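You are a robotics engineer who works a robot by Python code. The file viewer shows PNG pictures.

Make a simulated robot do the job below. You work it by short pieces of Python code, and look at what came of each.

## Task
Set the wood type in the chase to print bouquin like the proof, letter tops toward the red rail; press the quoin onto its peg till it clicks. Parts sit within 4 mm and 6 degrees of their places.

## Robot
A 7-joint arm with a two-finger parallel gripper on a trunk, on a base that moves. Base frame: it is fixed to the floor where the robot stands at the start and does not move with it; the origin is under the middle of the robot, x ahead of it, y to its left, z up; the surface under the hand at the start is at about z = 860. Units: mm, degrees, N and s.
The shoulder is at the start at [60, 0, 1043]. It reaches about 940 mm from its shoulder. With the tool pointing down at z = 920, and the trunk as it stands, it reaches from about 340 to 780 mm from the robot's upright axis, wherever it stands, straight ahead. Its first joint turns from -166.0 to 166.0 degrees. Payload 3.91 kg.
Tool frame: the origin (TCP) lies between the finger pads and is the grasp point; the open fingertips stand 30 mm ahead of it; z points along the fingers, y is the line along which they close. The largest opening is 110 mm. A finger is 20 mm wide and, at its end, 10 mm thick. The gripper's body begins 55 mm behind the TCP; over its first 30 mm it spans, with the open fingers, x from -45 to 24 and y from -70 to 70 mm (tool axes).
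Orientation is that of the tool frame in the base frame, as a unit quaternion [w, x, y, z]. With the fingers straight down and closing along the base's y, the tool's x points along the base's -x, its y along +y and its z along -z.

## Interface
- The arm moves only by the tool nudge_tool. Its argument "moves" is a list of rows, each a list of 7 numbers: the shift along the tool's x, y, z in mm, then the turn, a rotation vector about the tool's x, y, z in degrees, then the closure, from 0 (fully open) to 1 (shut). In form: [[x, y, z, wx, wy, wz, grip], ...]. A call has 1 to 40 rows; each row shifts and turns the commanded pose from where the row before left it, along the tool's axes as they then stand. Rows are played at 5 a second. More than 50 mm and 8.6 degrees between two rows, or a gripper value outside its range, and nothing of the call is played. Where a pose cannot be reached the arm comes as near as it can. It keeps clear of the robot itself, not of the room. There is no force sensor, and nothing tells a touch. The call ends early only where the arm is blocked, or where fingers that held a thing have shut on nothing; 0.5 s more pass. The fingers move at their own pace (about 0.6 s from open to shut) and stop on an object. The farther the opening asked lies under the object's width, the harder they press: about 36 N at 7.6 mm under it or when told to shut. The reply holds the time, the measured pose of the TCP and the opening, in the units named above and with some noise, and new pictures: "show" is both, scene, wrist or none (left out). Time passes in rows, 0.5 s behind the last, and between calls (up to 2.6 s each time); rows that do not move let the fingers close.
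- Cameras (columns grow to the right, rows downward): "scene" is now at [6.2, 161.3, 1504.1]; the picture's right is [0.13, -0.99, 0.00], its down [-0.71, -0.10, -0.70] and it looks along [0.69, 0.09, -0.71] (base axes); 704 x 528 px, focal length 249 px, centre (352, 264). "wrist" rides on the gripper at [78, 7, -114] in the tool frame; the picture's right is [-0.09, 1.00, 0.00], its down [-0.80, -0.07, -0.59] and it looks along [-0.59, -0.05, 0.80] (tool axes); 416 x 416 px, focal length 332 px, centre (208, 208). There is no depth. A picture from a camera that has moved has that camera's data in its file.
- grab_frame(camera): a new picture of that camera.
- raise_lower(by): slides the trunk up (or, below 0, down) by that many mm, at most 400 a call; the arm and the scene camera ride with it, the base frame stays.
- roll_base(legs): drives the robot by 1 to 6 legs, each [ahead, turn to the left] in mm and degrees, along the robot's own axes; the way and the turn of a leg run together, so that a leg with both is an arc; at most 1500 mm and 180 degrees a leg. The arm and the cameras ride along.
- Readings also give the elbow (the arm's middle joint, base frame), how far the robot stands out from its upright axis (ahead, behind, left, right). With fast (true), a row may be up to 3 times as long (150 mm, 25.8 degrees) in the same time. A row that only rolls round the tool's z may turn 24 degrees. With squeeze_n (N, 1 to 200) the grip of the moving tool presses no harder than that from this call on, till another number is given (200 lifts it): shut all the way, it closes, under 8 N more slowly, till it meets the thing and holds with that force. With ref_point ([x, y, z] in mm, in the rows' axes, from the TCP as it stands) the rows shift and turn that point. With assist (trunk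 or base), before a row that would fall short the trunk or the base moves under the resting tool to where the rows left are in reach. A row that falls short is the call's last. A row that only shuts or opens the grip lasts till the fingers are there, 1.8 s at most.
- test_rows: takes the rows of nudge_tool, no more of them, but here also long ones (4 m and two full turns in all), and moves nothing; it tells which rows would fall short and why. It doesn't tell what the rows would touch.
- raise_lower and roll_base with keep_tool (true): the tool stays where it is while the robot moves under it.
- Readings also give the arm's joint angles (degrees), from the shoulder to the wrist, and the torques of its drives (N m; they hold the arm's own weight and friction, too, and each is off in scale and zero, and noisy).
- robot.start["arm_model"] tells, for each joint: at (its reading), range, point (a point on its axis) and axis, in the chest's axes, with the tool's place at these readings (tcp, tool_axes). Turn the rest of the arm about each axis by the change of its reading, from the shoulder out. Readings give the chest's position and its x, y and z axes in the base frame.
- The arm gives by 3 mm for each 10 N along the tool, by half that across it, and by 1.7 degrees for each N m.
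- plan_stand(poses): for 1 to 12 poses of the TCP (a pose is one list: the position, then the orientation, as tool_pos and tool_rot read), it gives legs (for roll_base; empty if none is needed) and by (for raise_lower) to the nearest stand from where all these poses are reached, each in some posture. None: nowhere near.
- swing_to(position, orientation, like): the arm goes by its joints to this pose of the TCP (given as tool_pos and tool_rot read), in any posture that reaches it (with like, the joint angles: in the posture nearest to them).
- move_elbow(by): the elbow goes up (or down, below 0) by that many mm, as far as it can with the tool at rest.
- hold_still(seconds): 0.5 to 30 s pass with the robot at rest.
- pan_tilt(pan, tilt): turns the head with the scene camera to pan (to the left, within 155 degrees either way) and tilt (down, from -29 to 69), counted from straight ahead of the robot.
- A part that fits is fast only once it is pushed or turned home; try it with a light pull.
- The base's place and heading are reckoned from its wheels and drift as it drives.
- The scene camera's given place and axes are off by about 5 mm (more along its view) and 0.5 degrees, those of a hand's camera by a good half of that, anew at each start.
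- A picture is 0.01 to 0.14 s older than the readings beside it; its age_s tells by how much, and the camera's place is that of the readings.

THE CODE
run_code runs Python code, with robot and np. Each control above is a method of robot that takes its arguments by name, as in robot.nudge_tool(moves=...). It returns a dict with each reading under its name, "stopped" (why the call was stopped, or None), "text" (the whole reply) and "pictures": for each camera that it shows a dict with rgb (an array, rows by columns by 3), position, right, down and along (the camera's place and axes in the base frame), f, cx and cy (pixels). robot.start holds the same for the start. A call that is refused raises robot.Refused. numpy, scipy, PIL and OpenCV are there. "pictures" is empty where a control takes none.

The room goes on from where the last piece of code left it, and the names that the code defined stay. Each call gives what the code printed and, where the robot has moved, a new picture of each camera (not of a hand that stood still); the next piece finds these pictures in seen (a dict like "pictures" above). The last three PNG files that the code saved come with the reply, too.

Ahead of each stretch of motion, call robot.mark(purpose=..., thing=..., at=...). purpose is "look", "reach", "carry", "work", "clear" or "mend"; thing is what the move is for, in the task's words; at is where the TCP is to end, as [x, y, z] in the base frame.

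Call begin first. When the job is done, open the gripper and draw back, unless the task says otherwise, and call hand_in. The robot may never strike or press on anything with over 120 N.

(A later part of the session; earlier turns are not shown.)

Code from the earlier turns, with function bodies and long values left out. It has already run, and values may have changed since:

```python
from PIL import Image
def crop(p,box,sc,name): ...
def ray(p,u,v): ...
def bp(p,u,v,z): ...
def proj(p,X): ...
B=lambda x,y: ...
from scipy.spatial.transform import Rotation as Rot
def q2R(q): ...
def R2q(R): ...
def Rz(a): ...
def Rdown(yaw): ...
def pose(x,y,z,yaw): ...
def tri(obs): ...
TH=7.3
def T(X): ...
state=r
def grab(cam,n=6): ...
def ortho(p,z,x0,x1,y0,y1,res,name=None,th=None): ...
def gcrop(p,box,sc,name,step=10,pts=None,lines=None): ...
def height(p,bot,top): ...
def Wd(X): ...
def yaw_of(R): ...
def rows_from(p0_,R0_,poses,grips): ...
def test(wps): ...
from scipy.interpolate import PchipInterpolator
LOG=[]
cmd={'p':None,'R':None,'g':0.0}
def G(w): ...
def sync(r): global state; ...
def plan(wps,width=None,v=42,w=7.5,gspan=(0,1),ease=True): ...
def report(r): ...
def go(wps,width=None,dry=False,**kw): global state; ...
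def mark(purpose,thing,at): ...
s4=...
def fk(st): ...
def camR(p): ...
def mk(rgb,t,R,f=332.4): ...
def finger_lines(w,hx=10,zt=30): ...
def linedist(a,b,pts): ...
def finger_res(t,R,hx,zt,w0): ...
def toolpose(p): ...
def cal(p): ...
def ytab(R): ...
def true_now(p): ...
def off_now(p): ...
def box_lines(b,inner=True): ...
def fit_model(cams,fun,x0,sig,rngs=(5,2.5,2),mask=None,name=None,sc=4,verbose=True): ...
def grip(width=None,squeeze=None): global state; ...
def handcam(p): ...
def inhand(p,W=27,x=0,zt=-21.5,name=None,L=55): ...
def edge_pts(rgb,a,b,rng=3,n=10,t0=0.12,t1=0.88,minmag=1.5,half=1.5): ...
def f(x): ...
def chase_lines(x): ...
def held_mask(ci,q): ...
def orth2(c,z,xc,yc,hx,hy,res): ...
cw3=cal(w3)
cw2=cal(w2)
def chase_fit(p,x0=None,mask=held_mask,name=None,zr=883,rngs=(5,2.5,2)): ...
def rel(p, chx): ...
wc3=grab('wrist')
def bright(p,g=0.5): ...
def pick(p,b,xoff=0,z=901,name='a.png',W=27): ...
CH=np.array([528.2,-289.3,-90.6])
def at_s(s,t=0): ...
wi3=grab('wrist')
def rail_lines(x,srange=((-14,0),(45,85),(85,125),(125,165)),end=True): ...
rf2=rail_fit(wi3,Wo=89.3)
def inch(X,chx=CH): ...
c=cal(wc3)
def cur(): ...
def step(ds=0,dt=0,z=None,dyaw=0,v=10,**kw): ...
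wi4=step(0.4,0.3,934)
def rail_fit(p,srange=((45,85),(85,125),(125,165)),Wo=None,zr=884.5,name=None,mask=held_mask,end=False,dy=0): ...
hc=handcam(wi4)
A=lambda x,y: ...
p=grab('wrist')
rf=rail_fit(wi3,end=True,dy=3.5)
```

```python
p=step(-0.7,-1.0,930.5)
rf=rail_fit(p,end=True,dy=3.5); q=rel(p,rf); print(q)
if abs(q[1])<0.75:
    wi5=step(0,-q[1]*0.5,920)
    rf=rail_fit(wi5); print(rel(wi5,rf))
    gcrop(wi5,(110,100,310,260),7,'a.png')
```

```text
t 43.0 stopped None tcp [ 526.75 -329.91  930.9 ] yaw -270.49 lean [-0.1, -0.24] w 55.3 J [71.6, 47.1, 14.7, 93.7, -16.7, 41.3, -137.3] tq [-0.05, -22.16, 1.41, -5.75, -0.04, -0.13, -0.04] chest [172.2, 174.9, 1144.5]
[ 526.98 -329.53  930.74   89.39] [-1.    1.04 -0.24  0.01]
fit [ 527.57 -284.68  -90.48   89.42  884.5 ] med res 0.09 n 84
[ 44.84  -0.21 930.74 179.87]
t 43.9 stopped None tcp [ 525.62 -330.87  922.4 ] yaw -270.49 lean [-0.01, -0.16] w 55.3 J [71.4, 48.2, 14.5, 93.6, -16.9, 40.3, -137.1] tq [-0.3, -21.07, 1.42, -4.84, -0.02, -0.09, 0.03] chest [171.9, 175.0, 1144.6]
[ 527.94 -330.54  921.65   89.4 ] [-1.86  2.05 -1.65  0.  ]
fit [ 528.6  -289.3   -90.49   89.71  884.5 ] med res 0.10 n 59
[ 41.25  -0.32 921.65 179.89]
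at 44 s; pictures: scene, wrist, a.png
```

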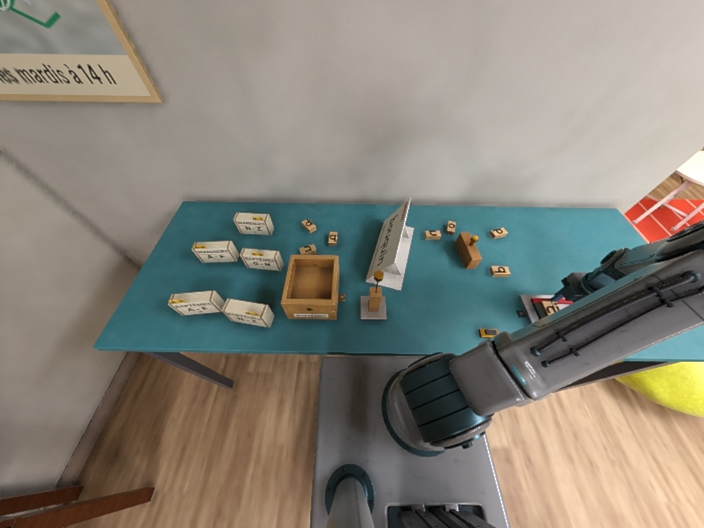

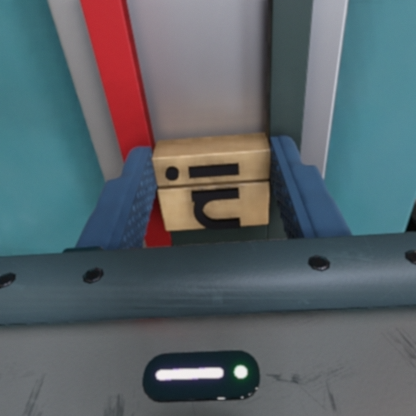

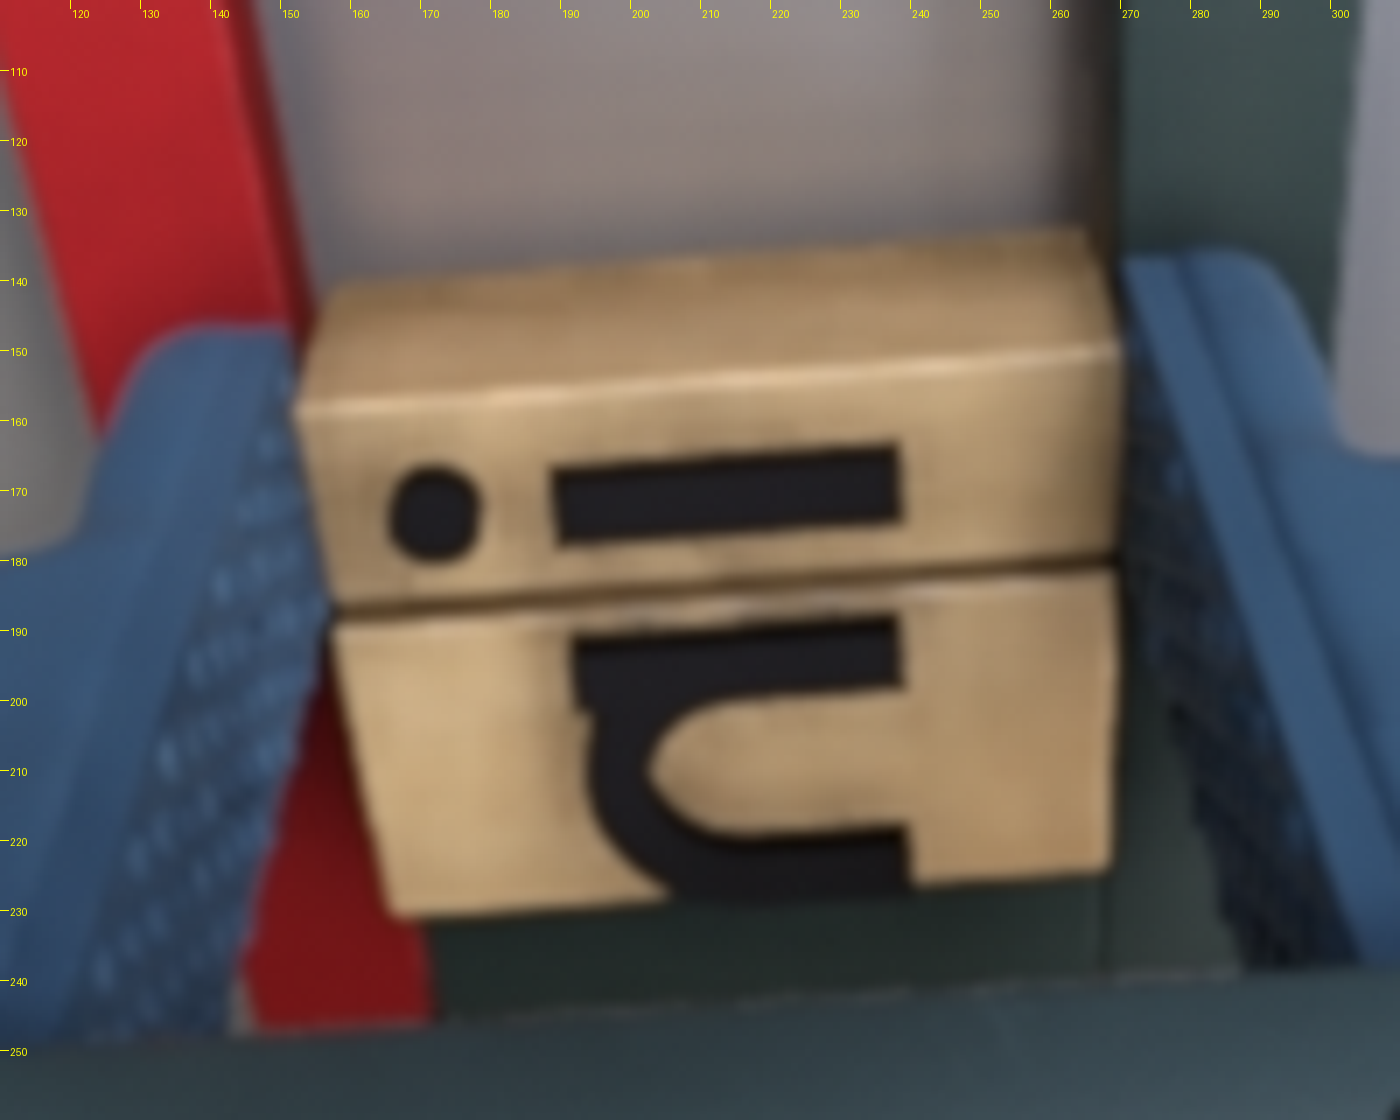

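```python
q=cur(); mark('clear','wood type i',(q[0],q[1],960))
grip(width=66)
mark('reach','wood type u',(852,-12,901))
go([(q[0],q[1],958,89.4),(640,-215,1030,55),(810,-50,1025,10),(850,-11,965,2.5)],width=76,gspan=(0.15,0.8))
wu=grab('wrist'); print(true_now(wu),off_now(wu))
bu=fit_model([cal(wu)],box_lines,[852,-12,2.5,27,55,879,19],[9,9,9,5,5,.001,5],rngs=(7,4,2),name='b.png',sc=7)
s6=grab('scene'); gcrop(s6,(510,280,650,345),8,'c.png')
```

```text
t 44.5 stopped None tcp [ 527.02 -330.14  921.  ] yaw -270.49 lean [-0.01, -0.16] w 65.9 J [71.4, 48.3, 14.4, 93.7, -16.9, 40.2, -137.0] tq [-0.47, -22.57, 1.2, -5.99, -0.05, -0.04, 0.02] chest [172.1, 175.0, 1144.5]
t 48.3 stopped None tcp [851.85 -13.05 966.7 ] yaw 2.80 lean [-0.25, -0.45] w 75.1 J [15.1, 51.2, -1.8, 75.9, 1.2, 53.1, -18.9] tq [0.23, -24.84, -0.22, -6.85, 0.0, -0.12, -0.07] chest [172.1, 175.1, 1144.5]
[852.15 -11.9  965.56   2.78] [-2.15  0.9  -0.56 -0.28]
fit [853.11 -10.61   2.46  28.5   55.15 879.    18.01] med res 0.02 n 48
at 48 s; pictures: scene, wrist, b.png, c.png
```

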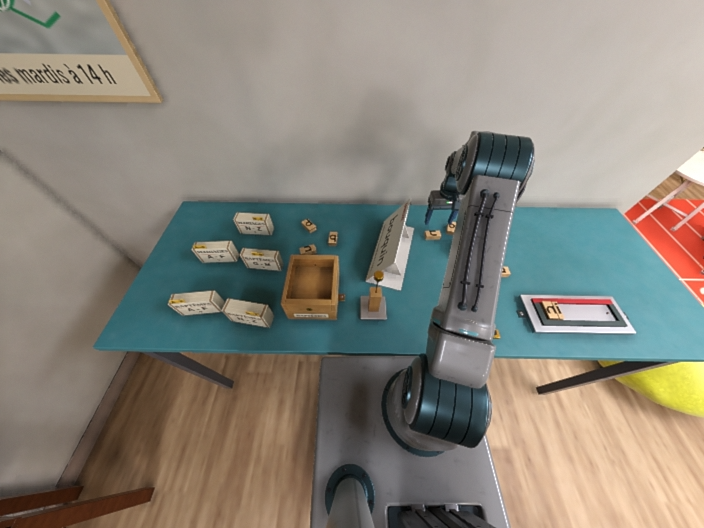

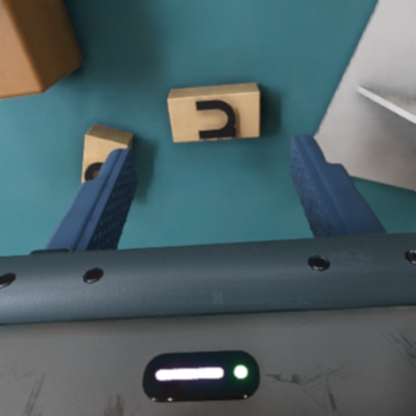

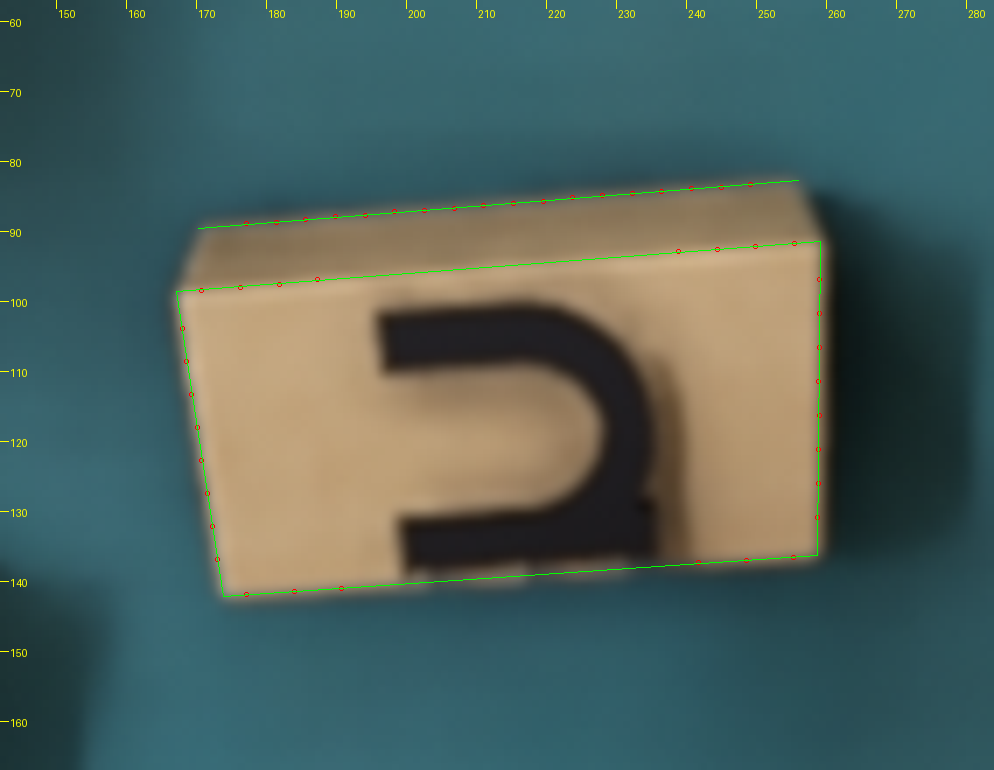

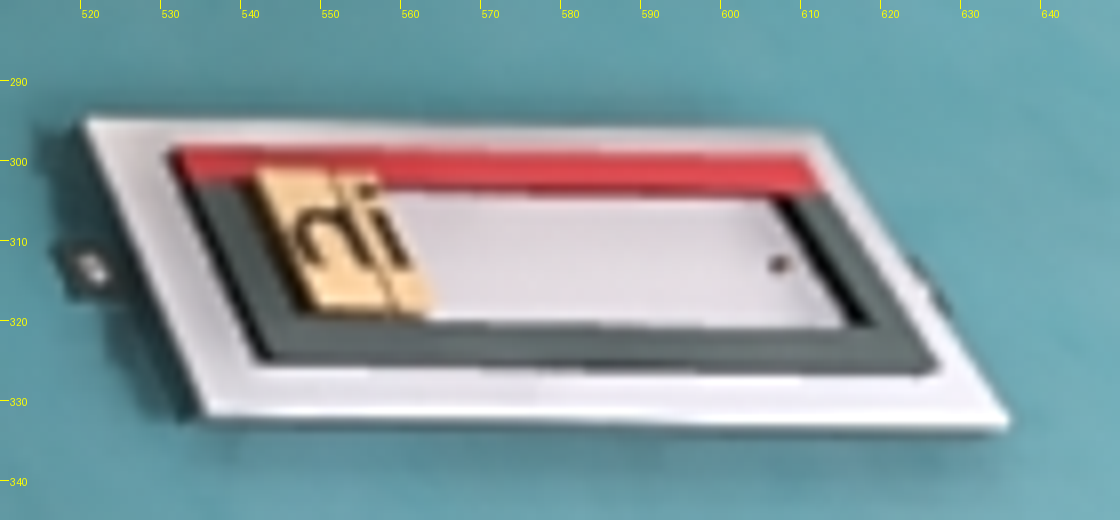

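```python
cu=cal(wu)
gcrop(bright(wu,0.7),(70,110,150,200),10,'a.png')
Image.fromarray(orth2(cu,879,860,-45,50,75,.125)).save('b.png')
def top_lines(b):
    cx,cy,yaw,W,L,zt=b;R=Rz(yaw)
    P=lambda i,j:np.array([cx,cy,zt])+R@np.array([i*W/2,j*L/2,0])
    return [(P(-1,-1),P(1,-1),.15,.85),(P(-1,1),P(1,1),.15,.85)]+[(P(i,-1),P(i,1),a,b_) for i in (-1,1) for a,b_ in ((.05,.22),(.78,.95))]
fit_model([cw3],top_lines,[854.7,-9.1,2.5,28,55,879],[9,9,9,5,5,.001],rngs=(2,1.5))
fit_model([cw3],top_lines,[693.9,-5.8,-51.8,16,55,879],[9,9,9,5,5,.001],rngs=(2,1.5))
fit_model([cw2],top_lines,[828,372.5,87,28,55,879],[9,9,9,5,5,.001],rngs=(2,1.5),name='c.png',sc=10)
```

```text
fit [854.88  -9.62   2.36  29.04  55.65 879.  ] med res 0.09 n 18
fit [694.13  -6.06 -51.57  15.97  55.77 879.  ] med res 0.05 n 18
fit [828.5  371.75  87.25  29.23  56.34 879.  ] med res 0.04 n 15
at 48 s; pictures: a.png, b.png, c.png
```

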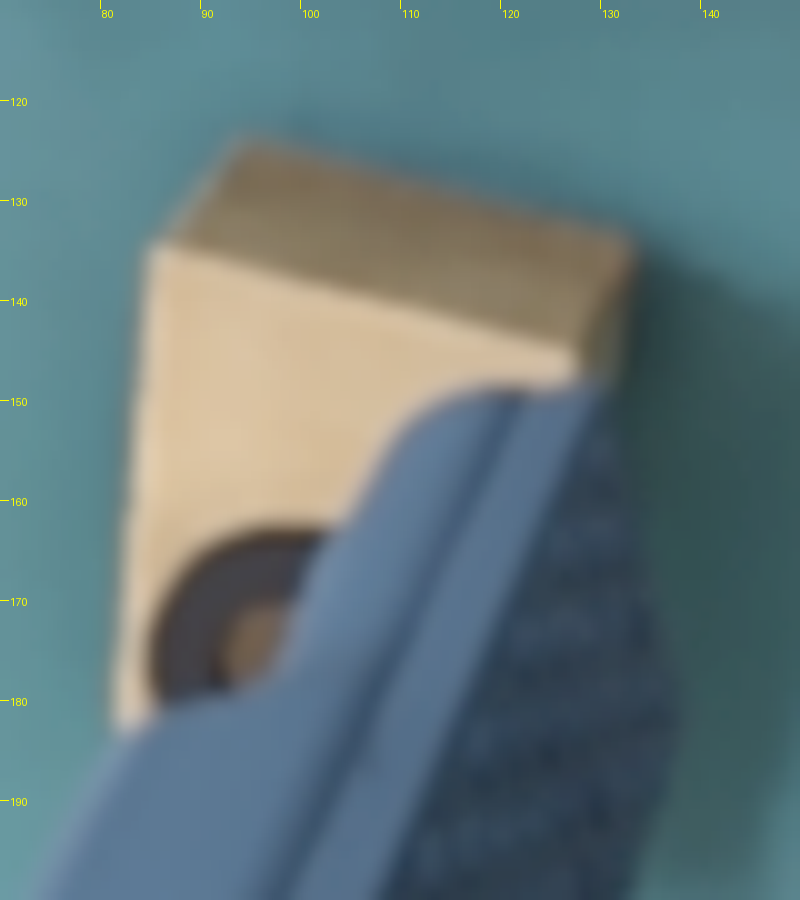

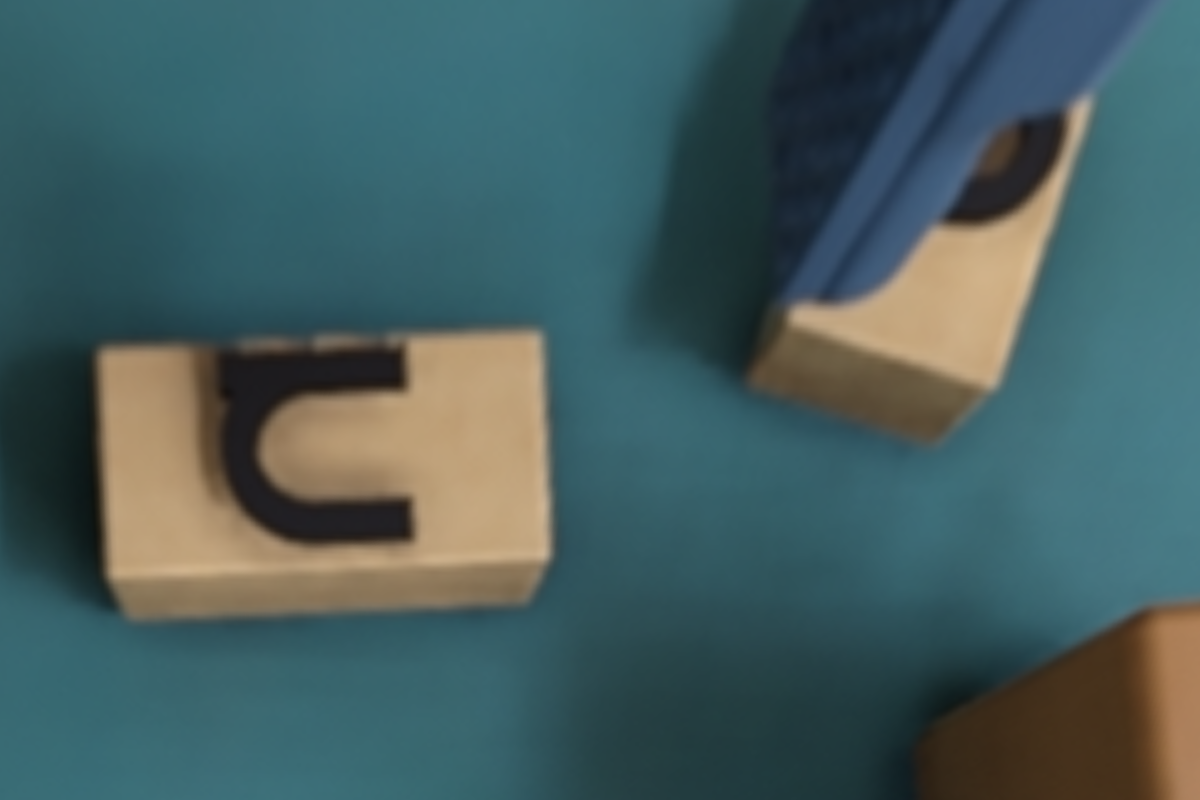

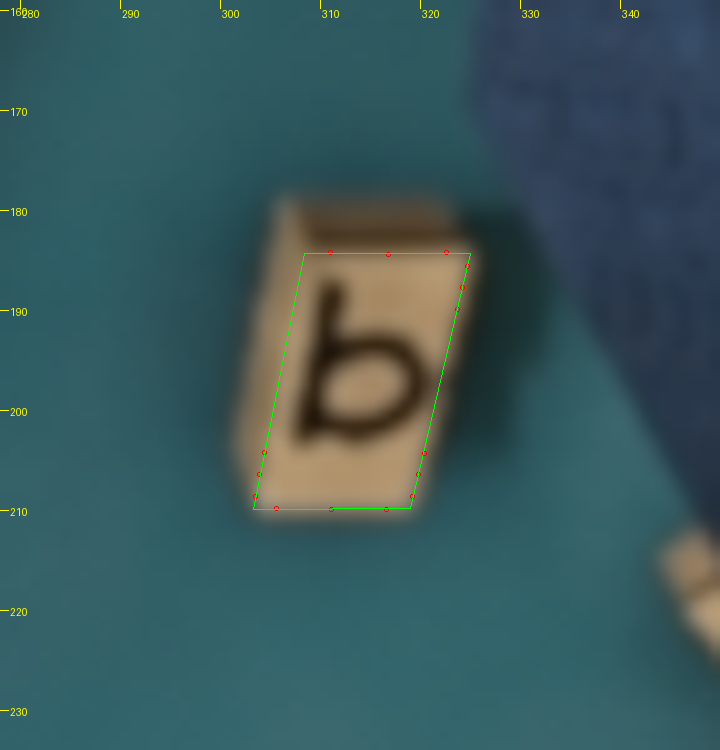

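```python
wu2,hu=pick(wu,bu,xoff=0,z=901.5,W=28.5)
assert 52<state['width']<58
X=at_s(47.3+1.8+14.5+hu[0]); mark('carry','wood type u',(X[0],X[1]+4,920))
go([(851,-12,975,3),(790,-75,1040,15),(620,-265,1020,62),(535,-345,985,86),(X[0]-1.2,X[1]+1.0,950,89.4)])
wu3=grab('wrist'); print(true_now(wu3),off_now(wu3))
rf=rail_fit(wu3,srange=((70,110),(110,150),(150,190)),end=True,dy=4); print(rel(wu3,rf))
gcrop(wu3,(110,100,310,260),7,'b.png')
```

```text
t 49.6 stopped None tcp [851.57 -11.3  901.2 ] yaw 2.34 lean [0.1, -0.23] w 69.0 J [15.1, 56.9, -1.6, 76.6, 1.5, 46.3, -18.4] tq [-0.19, -25.53, -0.43, -6.41, 0.01, -0.03, -0.04] chest [172.2, 175.1, 1144.5]
t 50.7 stopped None tcp [851.86 -11.33 900.9 ] yaw 2.34 lean [0.21, -0.47] w 55.1 J [15.1, 57.0, -1.6, 76.5, 1.5, 46.4, -18.4] tq [-0.4, -24.36, -0.57, -7.03, 0.01, -0.02, 0.02] chest [172.2, 175.1, 1144.5]
[851.56 -10.32 901.57   2.27] [-0.17  0.43 -0.63  0.19]
fit [  1.55  -0.13  -0.2   28.64  54.5  -22.4   18.18] med res 0.10 n 61
t 54.6 stopped None tcp [ 527.68 -355.73  953.4 ] yaw -270.65 lean [-0.02, -0.32] w 55.0 J [72.2, 47.6, 14.5, 88.4, -15.0, 45.7, -140.2] tq [-0.48, -23.33, 1.38, -6.26, -0.03, -0.18, -0.01] chest [172.0, 174.1, 1144.0]
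[ 529.21 -354.71  951.8    89.36] [-2.89  1.26 -1.8   0.04]
fit [ 529.48 -285.31  -90.6    89.68  884.5 ] med res 0.09 n 57
[ 69.39   0.45 951.8  179.97]
at 55 s; pictures: scene, wrist, a.png, b.png
```

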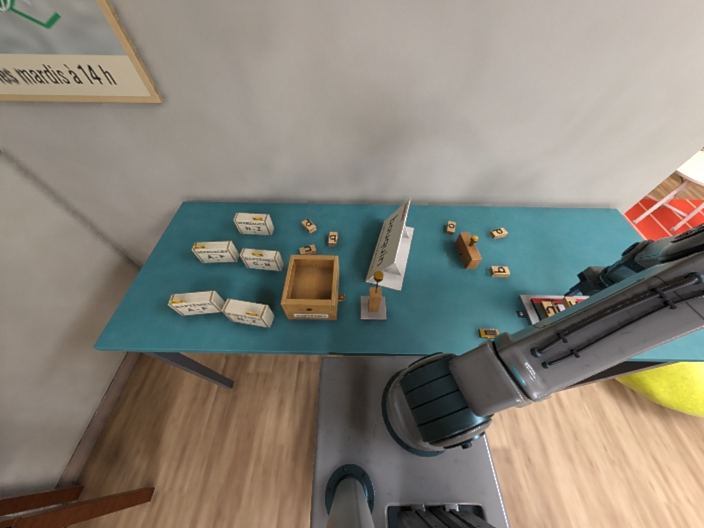

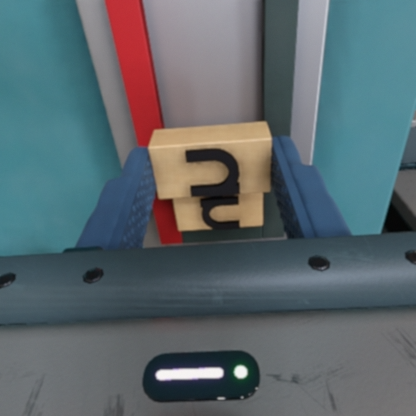

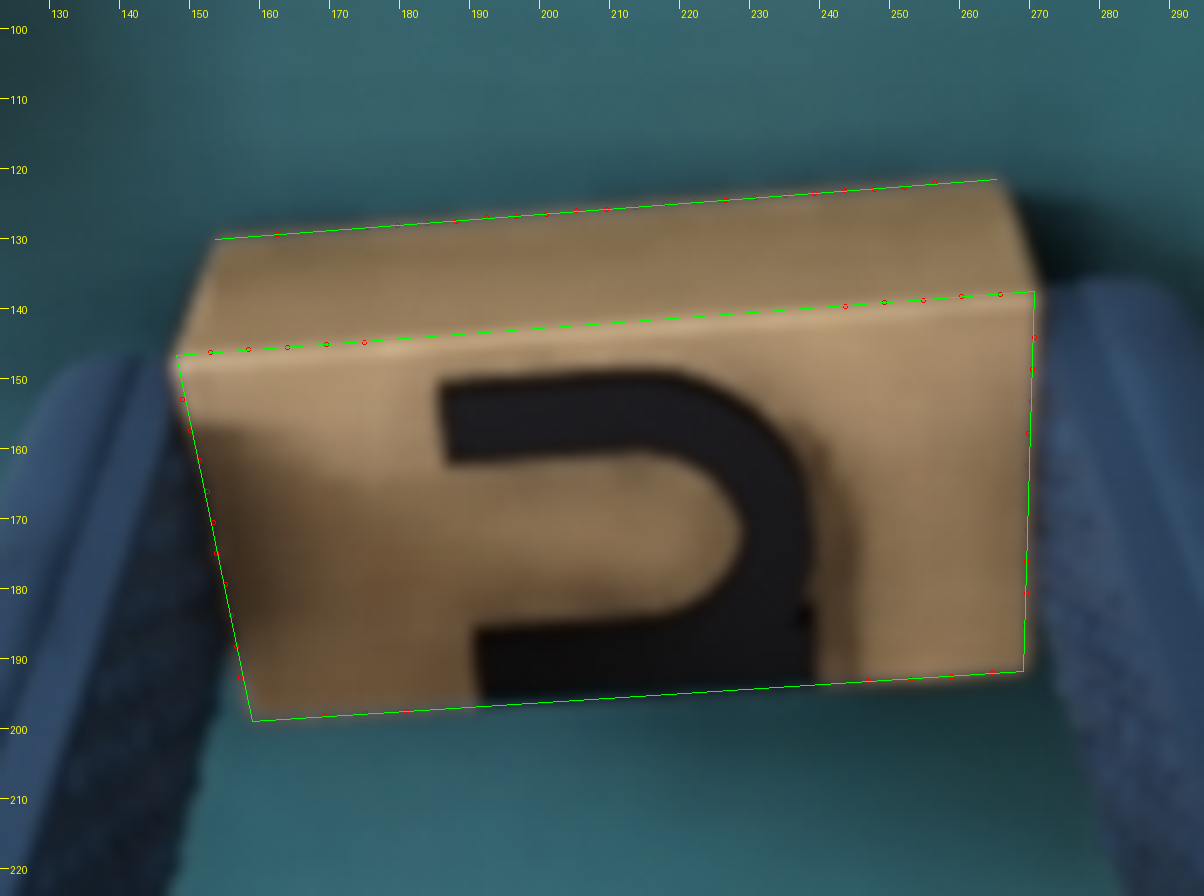

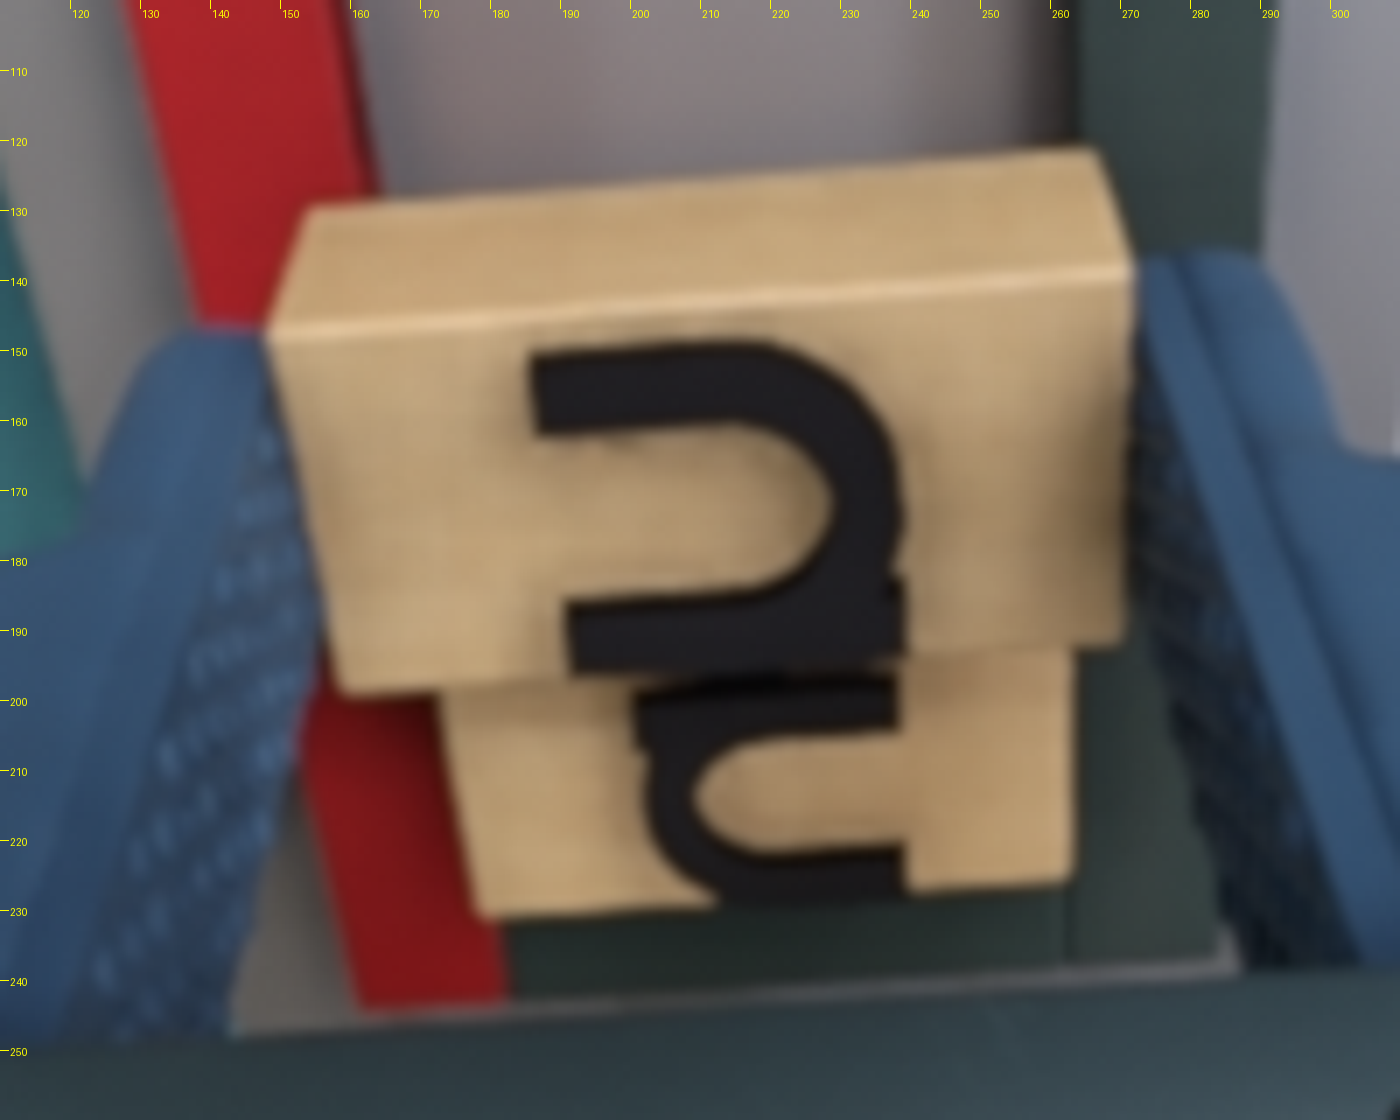

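```python
SR=((70,110),(110,150),(150,190))
p=step(-1.0,-0.5,929)
rf=rail_fit(p,SR); q=rel(p,rf); print(q)
gcrop(p,(110,100,310,260),7,'b.png')
if abs(q[1])<1.0:
    wu5=step(0,-q[1]*0.7,919.5)
    rf=rail_fit(wu5,SR); print(rel(wu5,rf))
    gcrop(wu5,(110,100,310,260),7,'a.png')
```

```text
t 55.9 stopped None tcp [ 525.96 -354.2   929.4 ] yaw -270.65 lean [-0.02, -0.32] w 55.0 J [71.9, 49.5, 13.9, 88.6, -15.6, 43.5, -139.8] tq [-0.17, -22.67, 1.51, -6.39, 0.01, -0.06, -0.02] chest [172.0, 174.0, 1144.0]
[ 528.21 -354.18  929.7    89.34] [-2.38  1.74 -0.7   0.06]
fit [ 528.98 -289.3   -90.56   89.32  884.5 ] med res 0.10 n 58
[ 64.88  -0.13 929.7  179.9 ]
t 56.8 stopped None tcp [ 526.04 -355.12  921.  ] yaw -270.65 lean [-0.02, -0.32] w 55.0 J [71.8, 50.6, 13.7, 88.6, -15.9, 42.5, -139.7] tq [0.53, -23.36, 1.4, -5.81, 0.05, -0.03, -0.07] chest [172.0, 174.0, 1144.0]
[ 525.53 -355.42  919.56   89.38] [ 0.39  2.98 -0.06  0.02]
fit [ 526.76 -289.3   -90.53   89.3   884.5 ] med res 0.09 n 58
[ 66.13  -0.62 919.56 179.91]
at 57 s; pictures: scene, wrist, b.png, a.png
```

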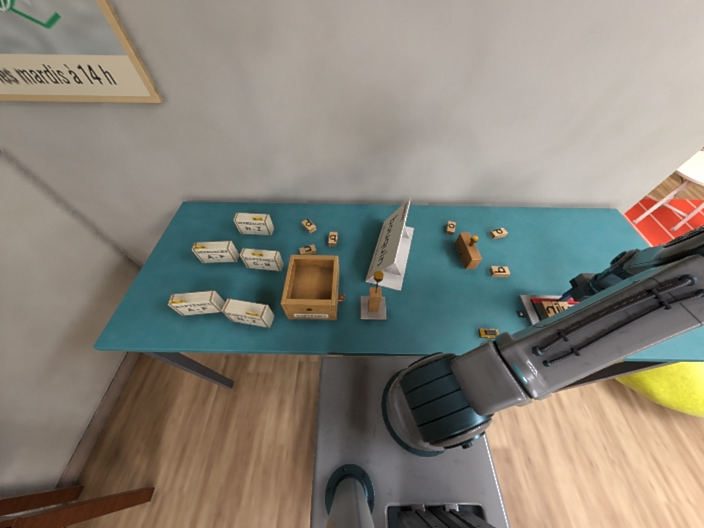

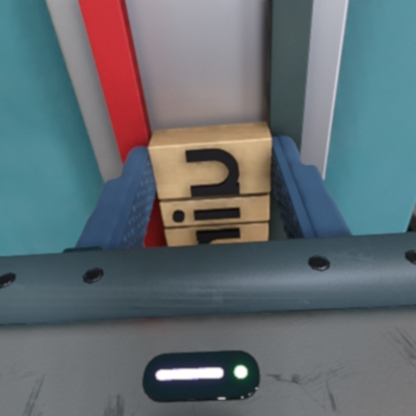

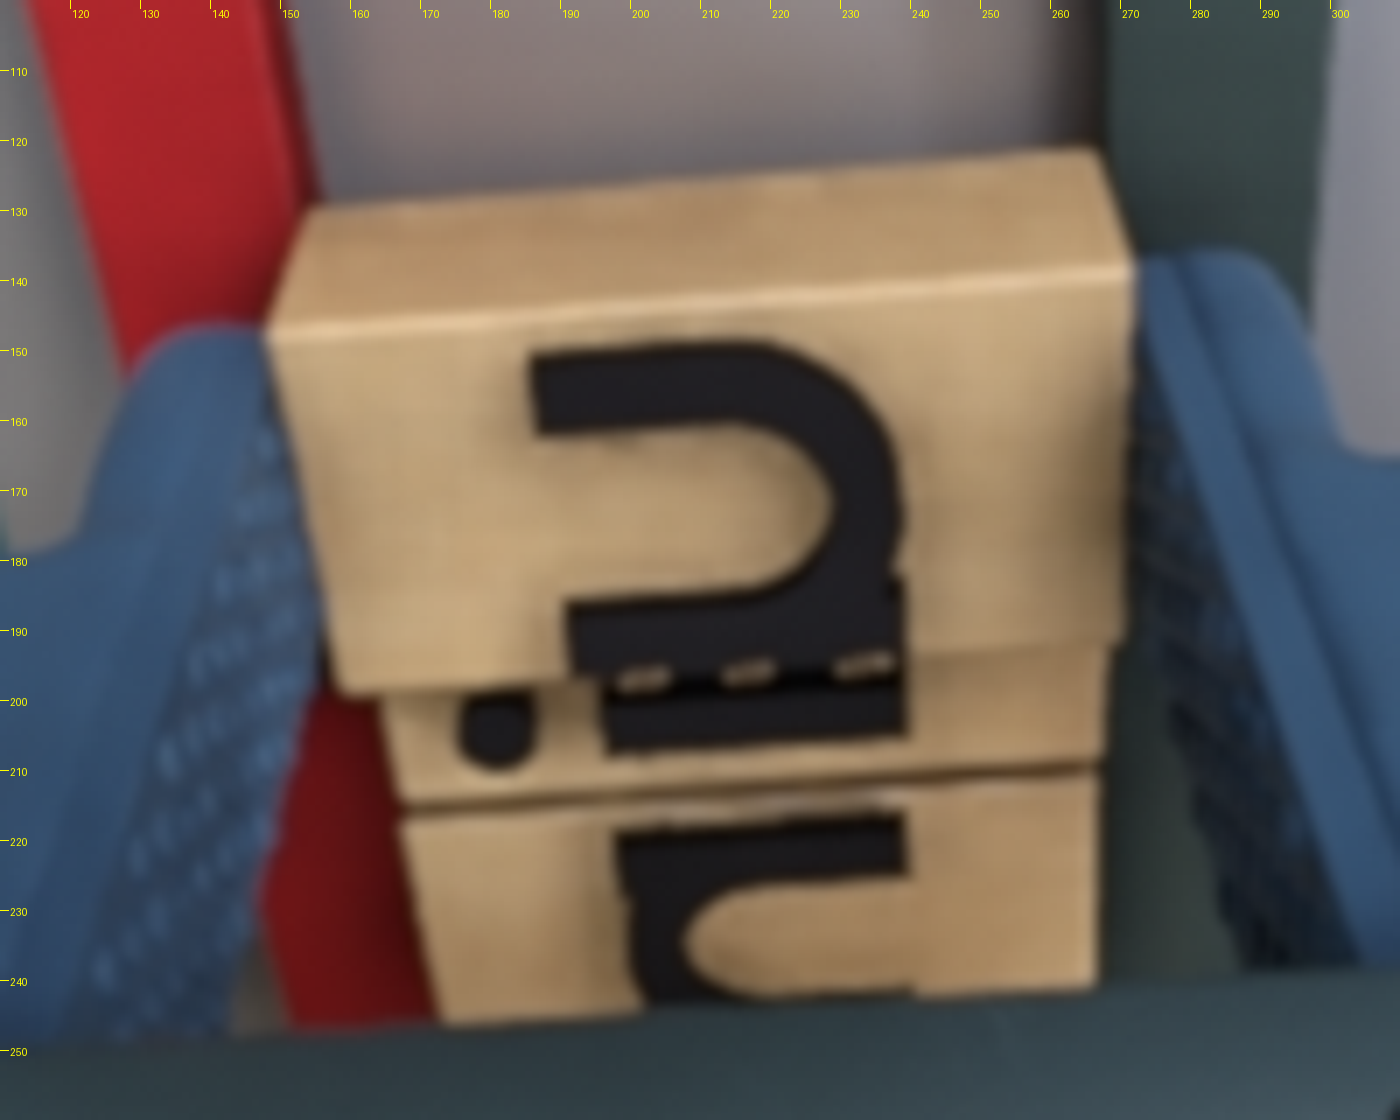

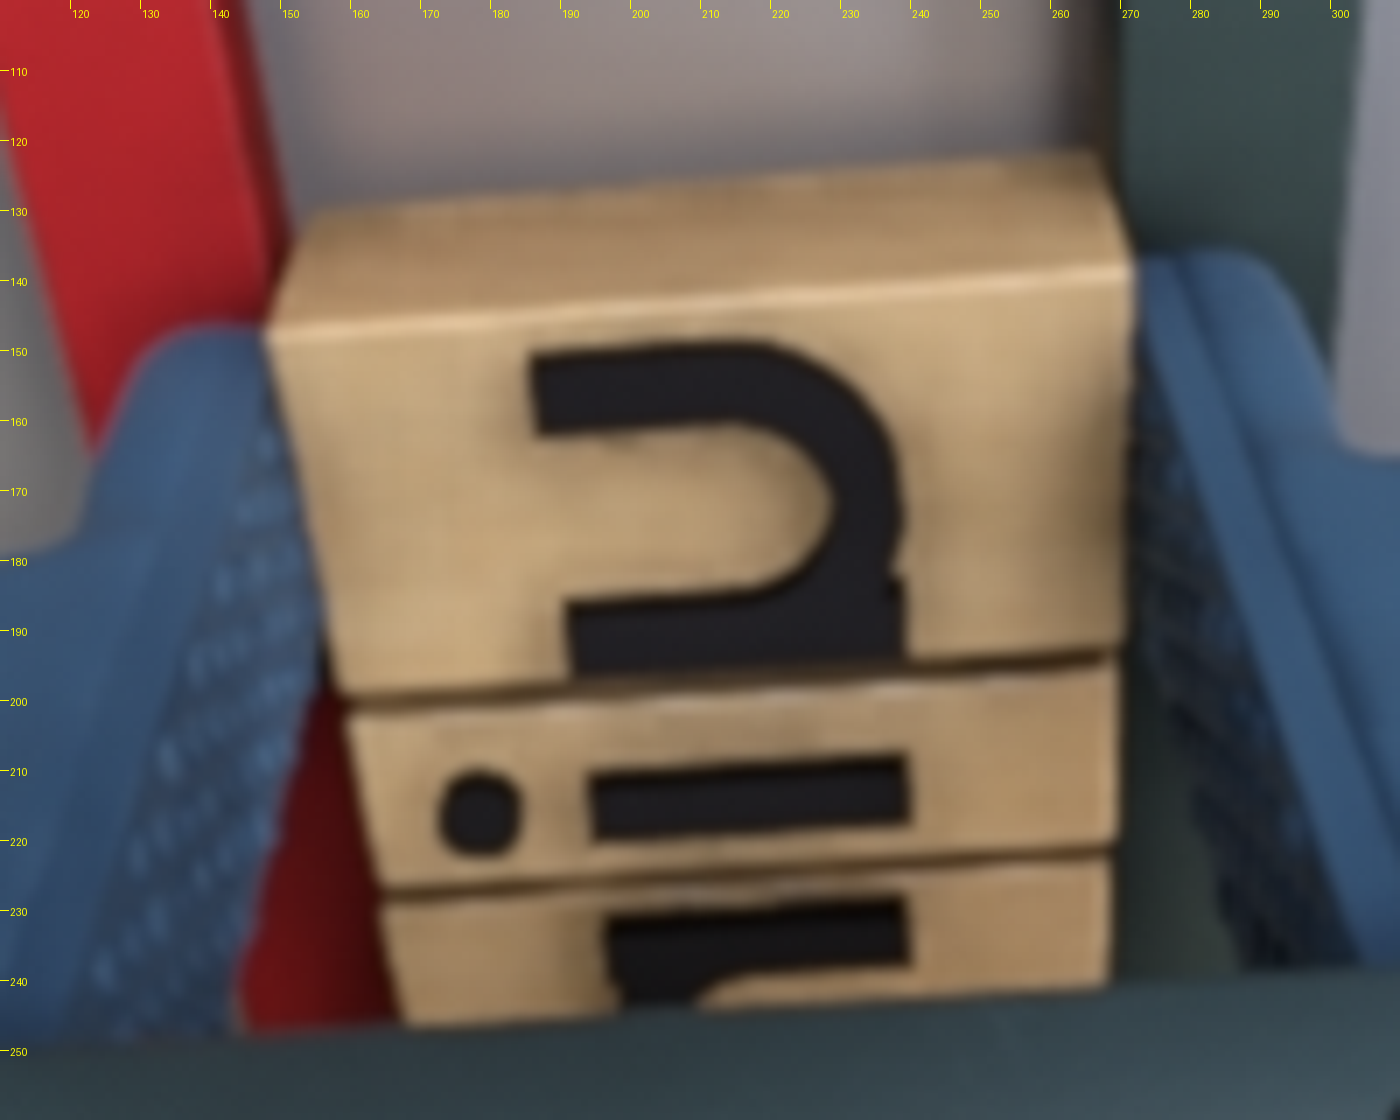

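```python
wu6=step(-4.5,0.4,918.6,v=3)
rf=rail_fit(wu6,SR); print(rel(wu6,rf))
inhand(wu3,W=28.5,x=1.5,zt=-22.4,L=54.5);inhand(wu6,W=28.5,x=1.5,zt=-22.4,L=54.5)
gcrop(wu6,(110,100,310,260),7,'a.png'); print(cur())
print(T(bp(s4,*proj(s4,Wd([846+4,-252-6,880])),880)))
# scene-to-hand offset from the i and the u
for nm,xy in (('i',(692.1,-8.8)),('u',(853.1,-10.6))):
    pass
Image.fromarray(ortho(s4,879,640,940,-320,60,0.3)).save('b.png')
```

```text
t 57.7 stopped None tcp [ 525.55 -350.32  919.9 ] yaw -270.65 lean [-0.02, -0.32] w 55.0 J [71.6, 50.1, 13.7, 89.6, -15.9, 41.9, -139.3] tq [0.01, -23.34, 1.41, -5.91, 0.01, -0.07, -0.02] chest [172.1, 174.0, 1144.0]
[ 527.01 -349.36  918.89   89.42] [-0.64  1.42 -0.29 -0.02]
fit [ 528.11 -289.3   -90.52   89.09  884.5 ] med res 0.10 n 59
[ 60.07  -0.55 918.89 179.94]
fit [  1.95   0.1   -0.25  27.24  54.5  -22.23  21.06] med res 0.10 n 59
fit [  1.52   0.1   -0.32  28.74  54.5  -22.22  18.01] med res 0.10 n 61
[ 526.37 -347.94  918.6    89.4 ]
[ 849.99 -257.95  880.  ]
at 58 s; pictures: scene, wrist, a.png, b.png
```

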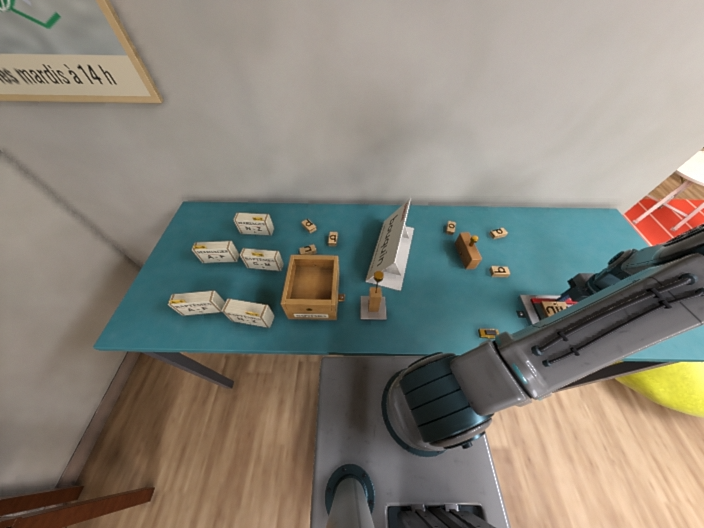

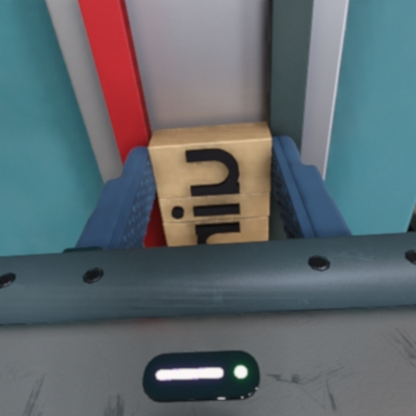

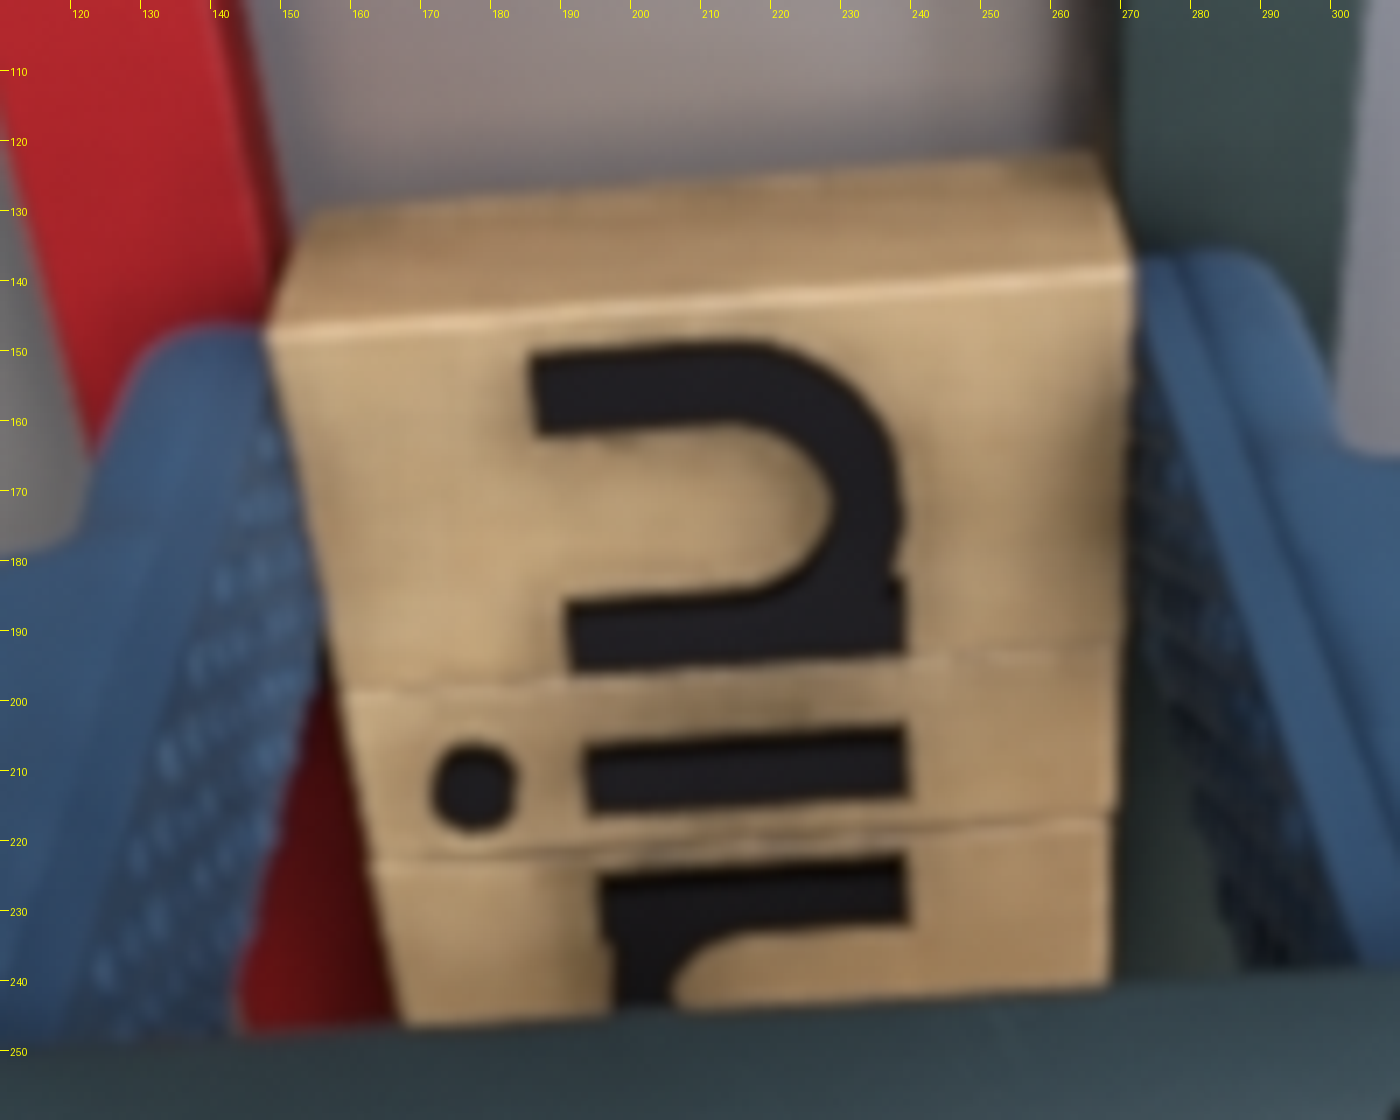

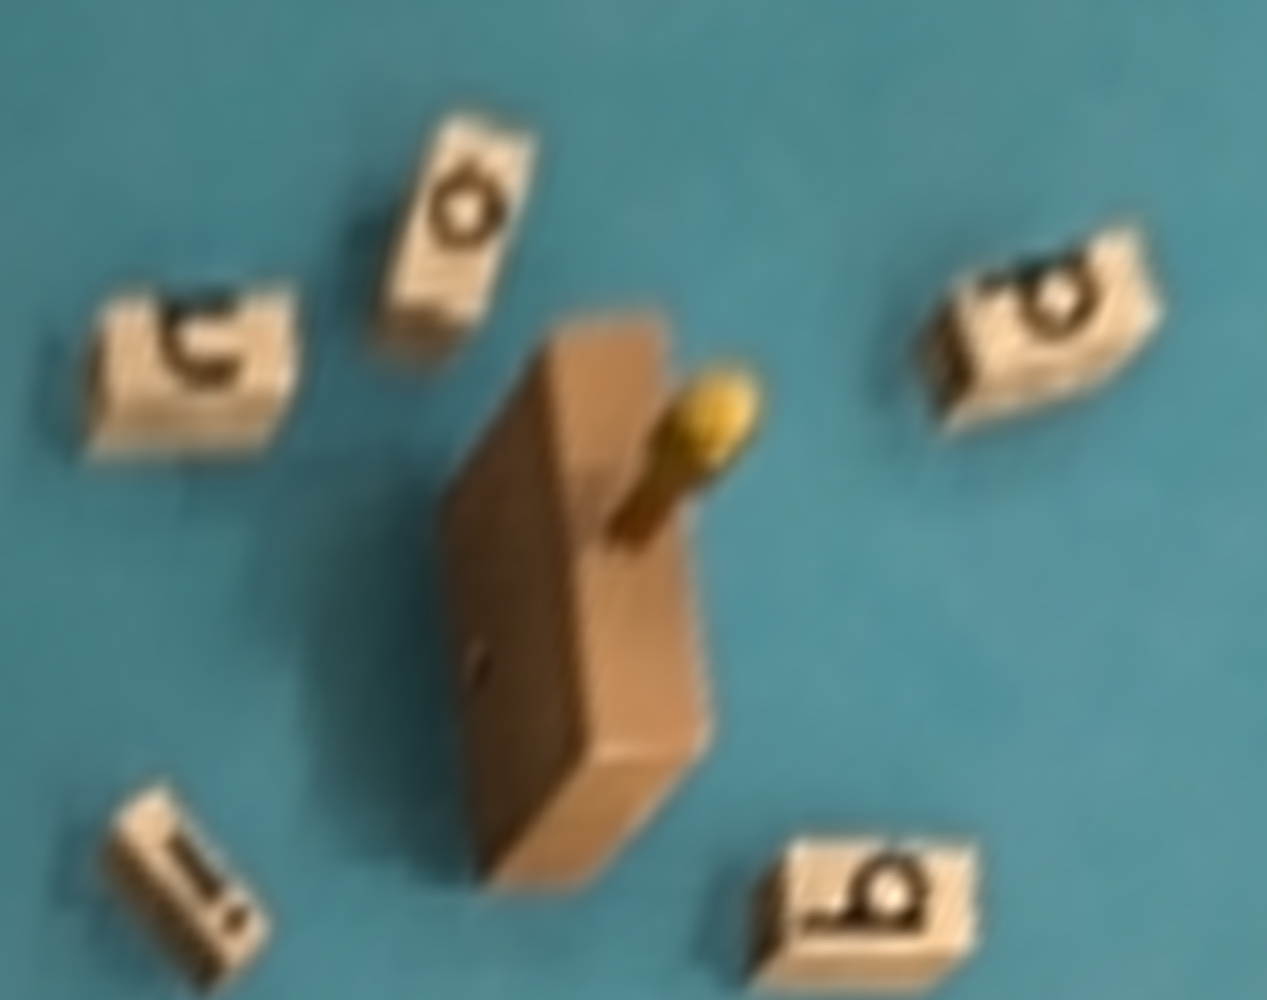

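```python
def Rt(yaw,tilt): return Rdown(yaw+TH)@Rot.from_euler('y',-tilt,degrees=True).as_matrix()
cmd['tilt']=0.0
def plan(wps,width=None,v=42,w=7.5,gspan=(0,1),ease=True):
    W=[[*T(cmd['p']),cmd['yaw'],cmd['tilt']]]
    for x in wps: W.append(list(x)+([W[-1][4]] if len(x)==4 else []))
    W=np.array(W,float)
    cost=lambda D:np.maximum(np.linalg.norm(np.diff(D[:,:3],axis=0),axis=1)/v,np.linalg.norm(np.diff(D[:,3:],axis=0),axis=1)/w)
    s=np.r_[0,np.cumsum(cost(W)+1e-3)]; f=PchipInterpolator(s,W)
    ss=np.linspace(0,s[-1],600); c=np.r_[0,np.cumsum(cost(f(ss))+1e-9)]
    n=1
    while True:
        k=np.arange(n); prof=np.minimum(1,np.minimum((k+1)/2.5,(n-k)/3.)) if ease else np.ones(n)
        if prof.sum()>=c[-1]: break
        n+=1
    t=np.cumsum(prof)/prof.sum(); Q=f(np.interp(t*c[-1],c,ss))
    poses=[(Wd(q[:3]),Rt(q[3],q[4])) for q in Q]
    g1=cmd['g'] if width is None else G(width)
    gr=cmd['g']+(g1-cmd['g'])*np.clip((t-gspan[0])/(gspan[1]-gspan[0]),0,1)
    return rows_from(cmd['p'],cmd['R'],poses,gr),poses,gr,Q
def go(wps,width=None,dry=False,**kw):
    global state
    rows,poses,gr,Q=plan(wps,width,**kw)
    assert len(rows)<=40,len(rows)
    t=robot.test_rows(moves=rows)['text']
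    if dry: return len(rows),t
    if 'every row' not in t: raise RuntimeError(t)
    r=robot.nudge_tool(moves=rows); state=r
    cmd.update(p=poses[-1][0],R=poses[-1][1],g=float(gr[-1]),yaw=float(Q[-1,3]),tilt=float(Q[-1,4]))
    report(r); LOG.append(r)
    if r['stopped']: print(r['text']); raise RuntimeError('stopped')
    return r
q=cur();h=Rz(23)[:2,0]
for tau in (0,4,6,8,10,12):
    xy=np.array([863.5,-267.5])-26*np.sin(np.radians(tau))*h
    print(tau,go([(q[0],q[1],958,89.4,0),(660,-330,1000,60,tau*.5),(xy[0]-20,xy[1]-8,985,27,tau),(*xy,955,23,tau),(*xy,901,23,tau)],dry=True))
```

```text
0 (14, 'would fall short: row 12 (row 12: the arm is stretched; short by 39.0 mm and 2.0 degrees; no clear posture reaches the last pose from here; it does with the base 100.0 mm ahead and 0.0 to the left; it does with the tool turned by [-26.0, -15.0, 0.0] degrees about the base axes; with assist the robot looks for a place from which the rows are in reach)')
4 (14, 'every row is in reach')
6 (14, 'every row is in reach')
8 (14, 'every row is in reach')
10 (14, 'every row is in reach')
12 (14, 'every row is in reach')
at 58 s; pictures: scene, wrist
```

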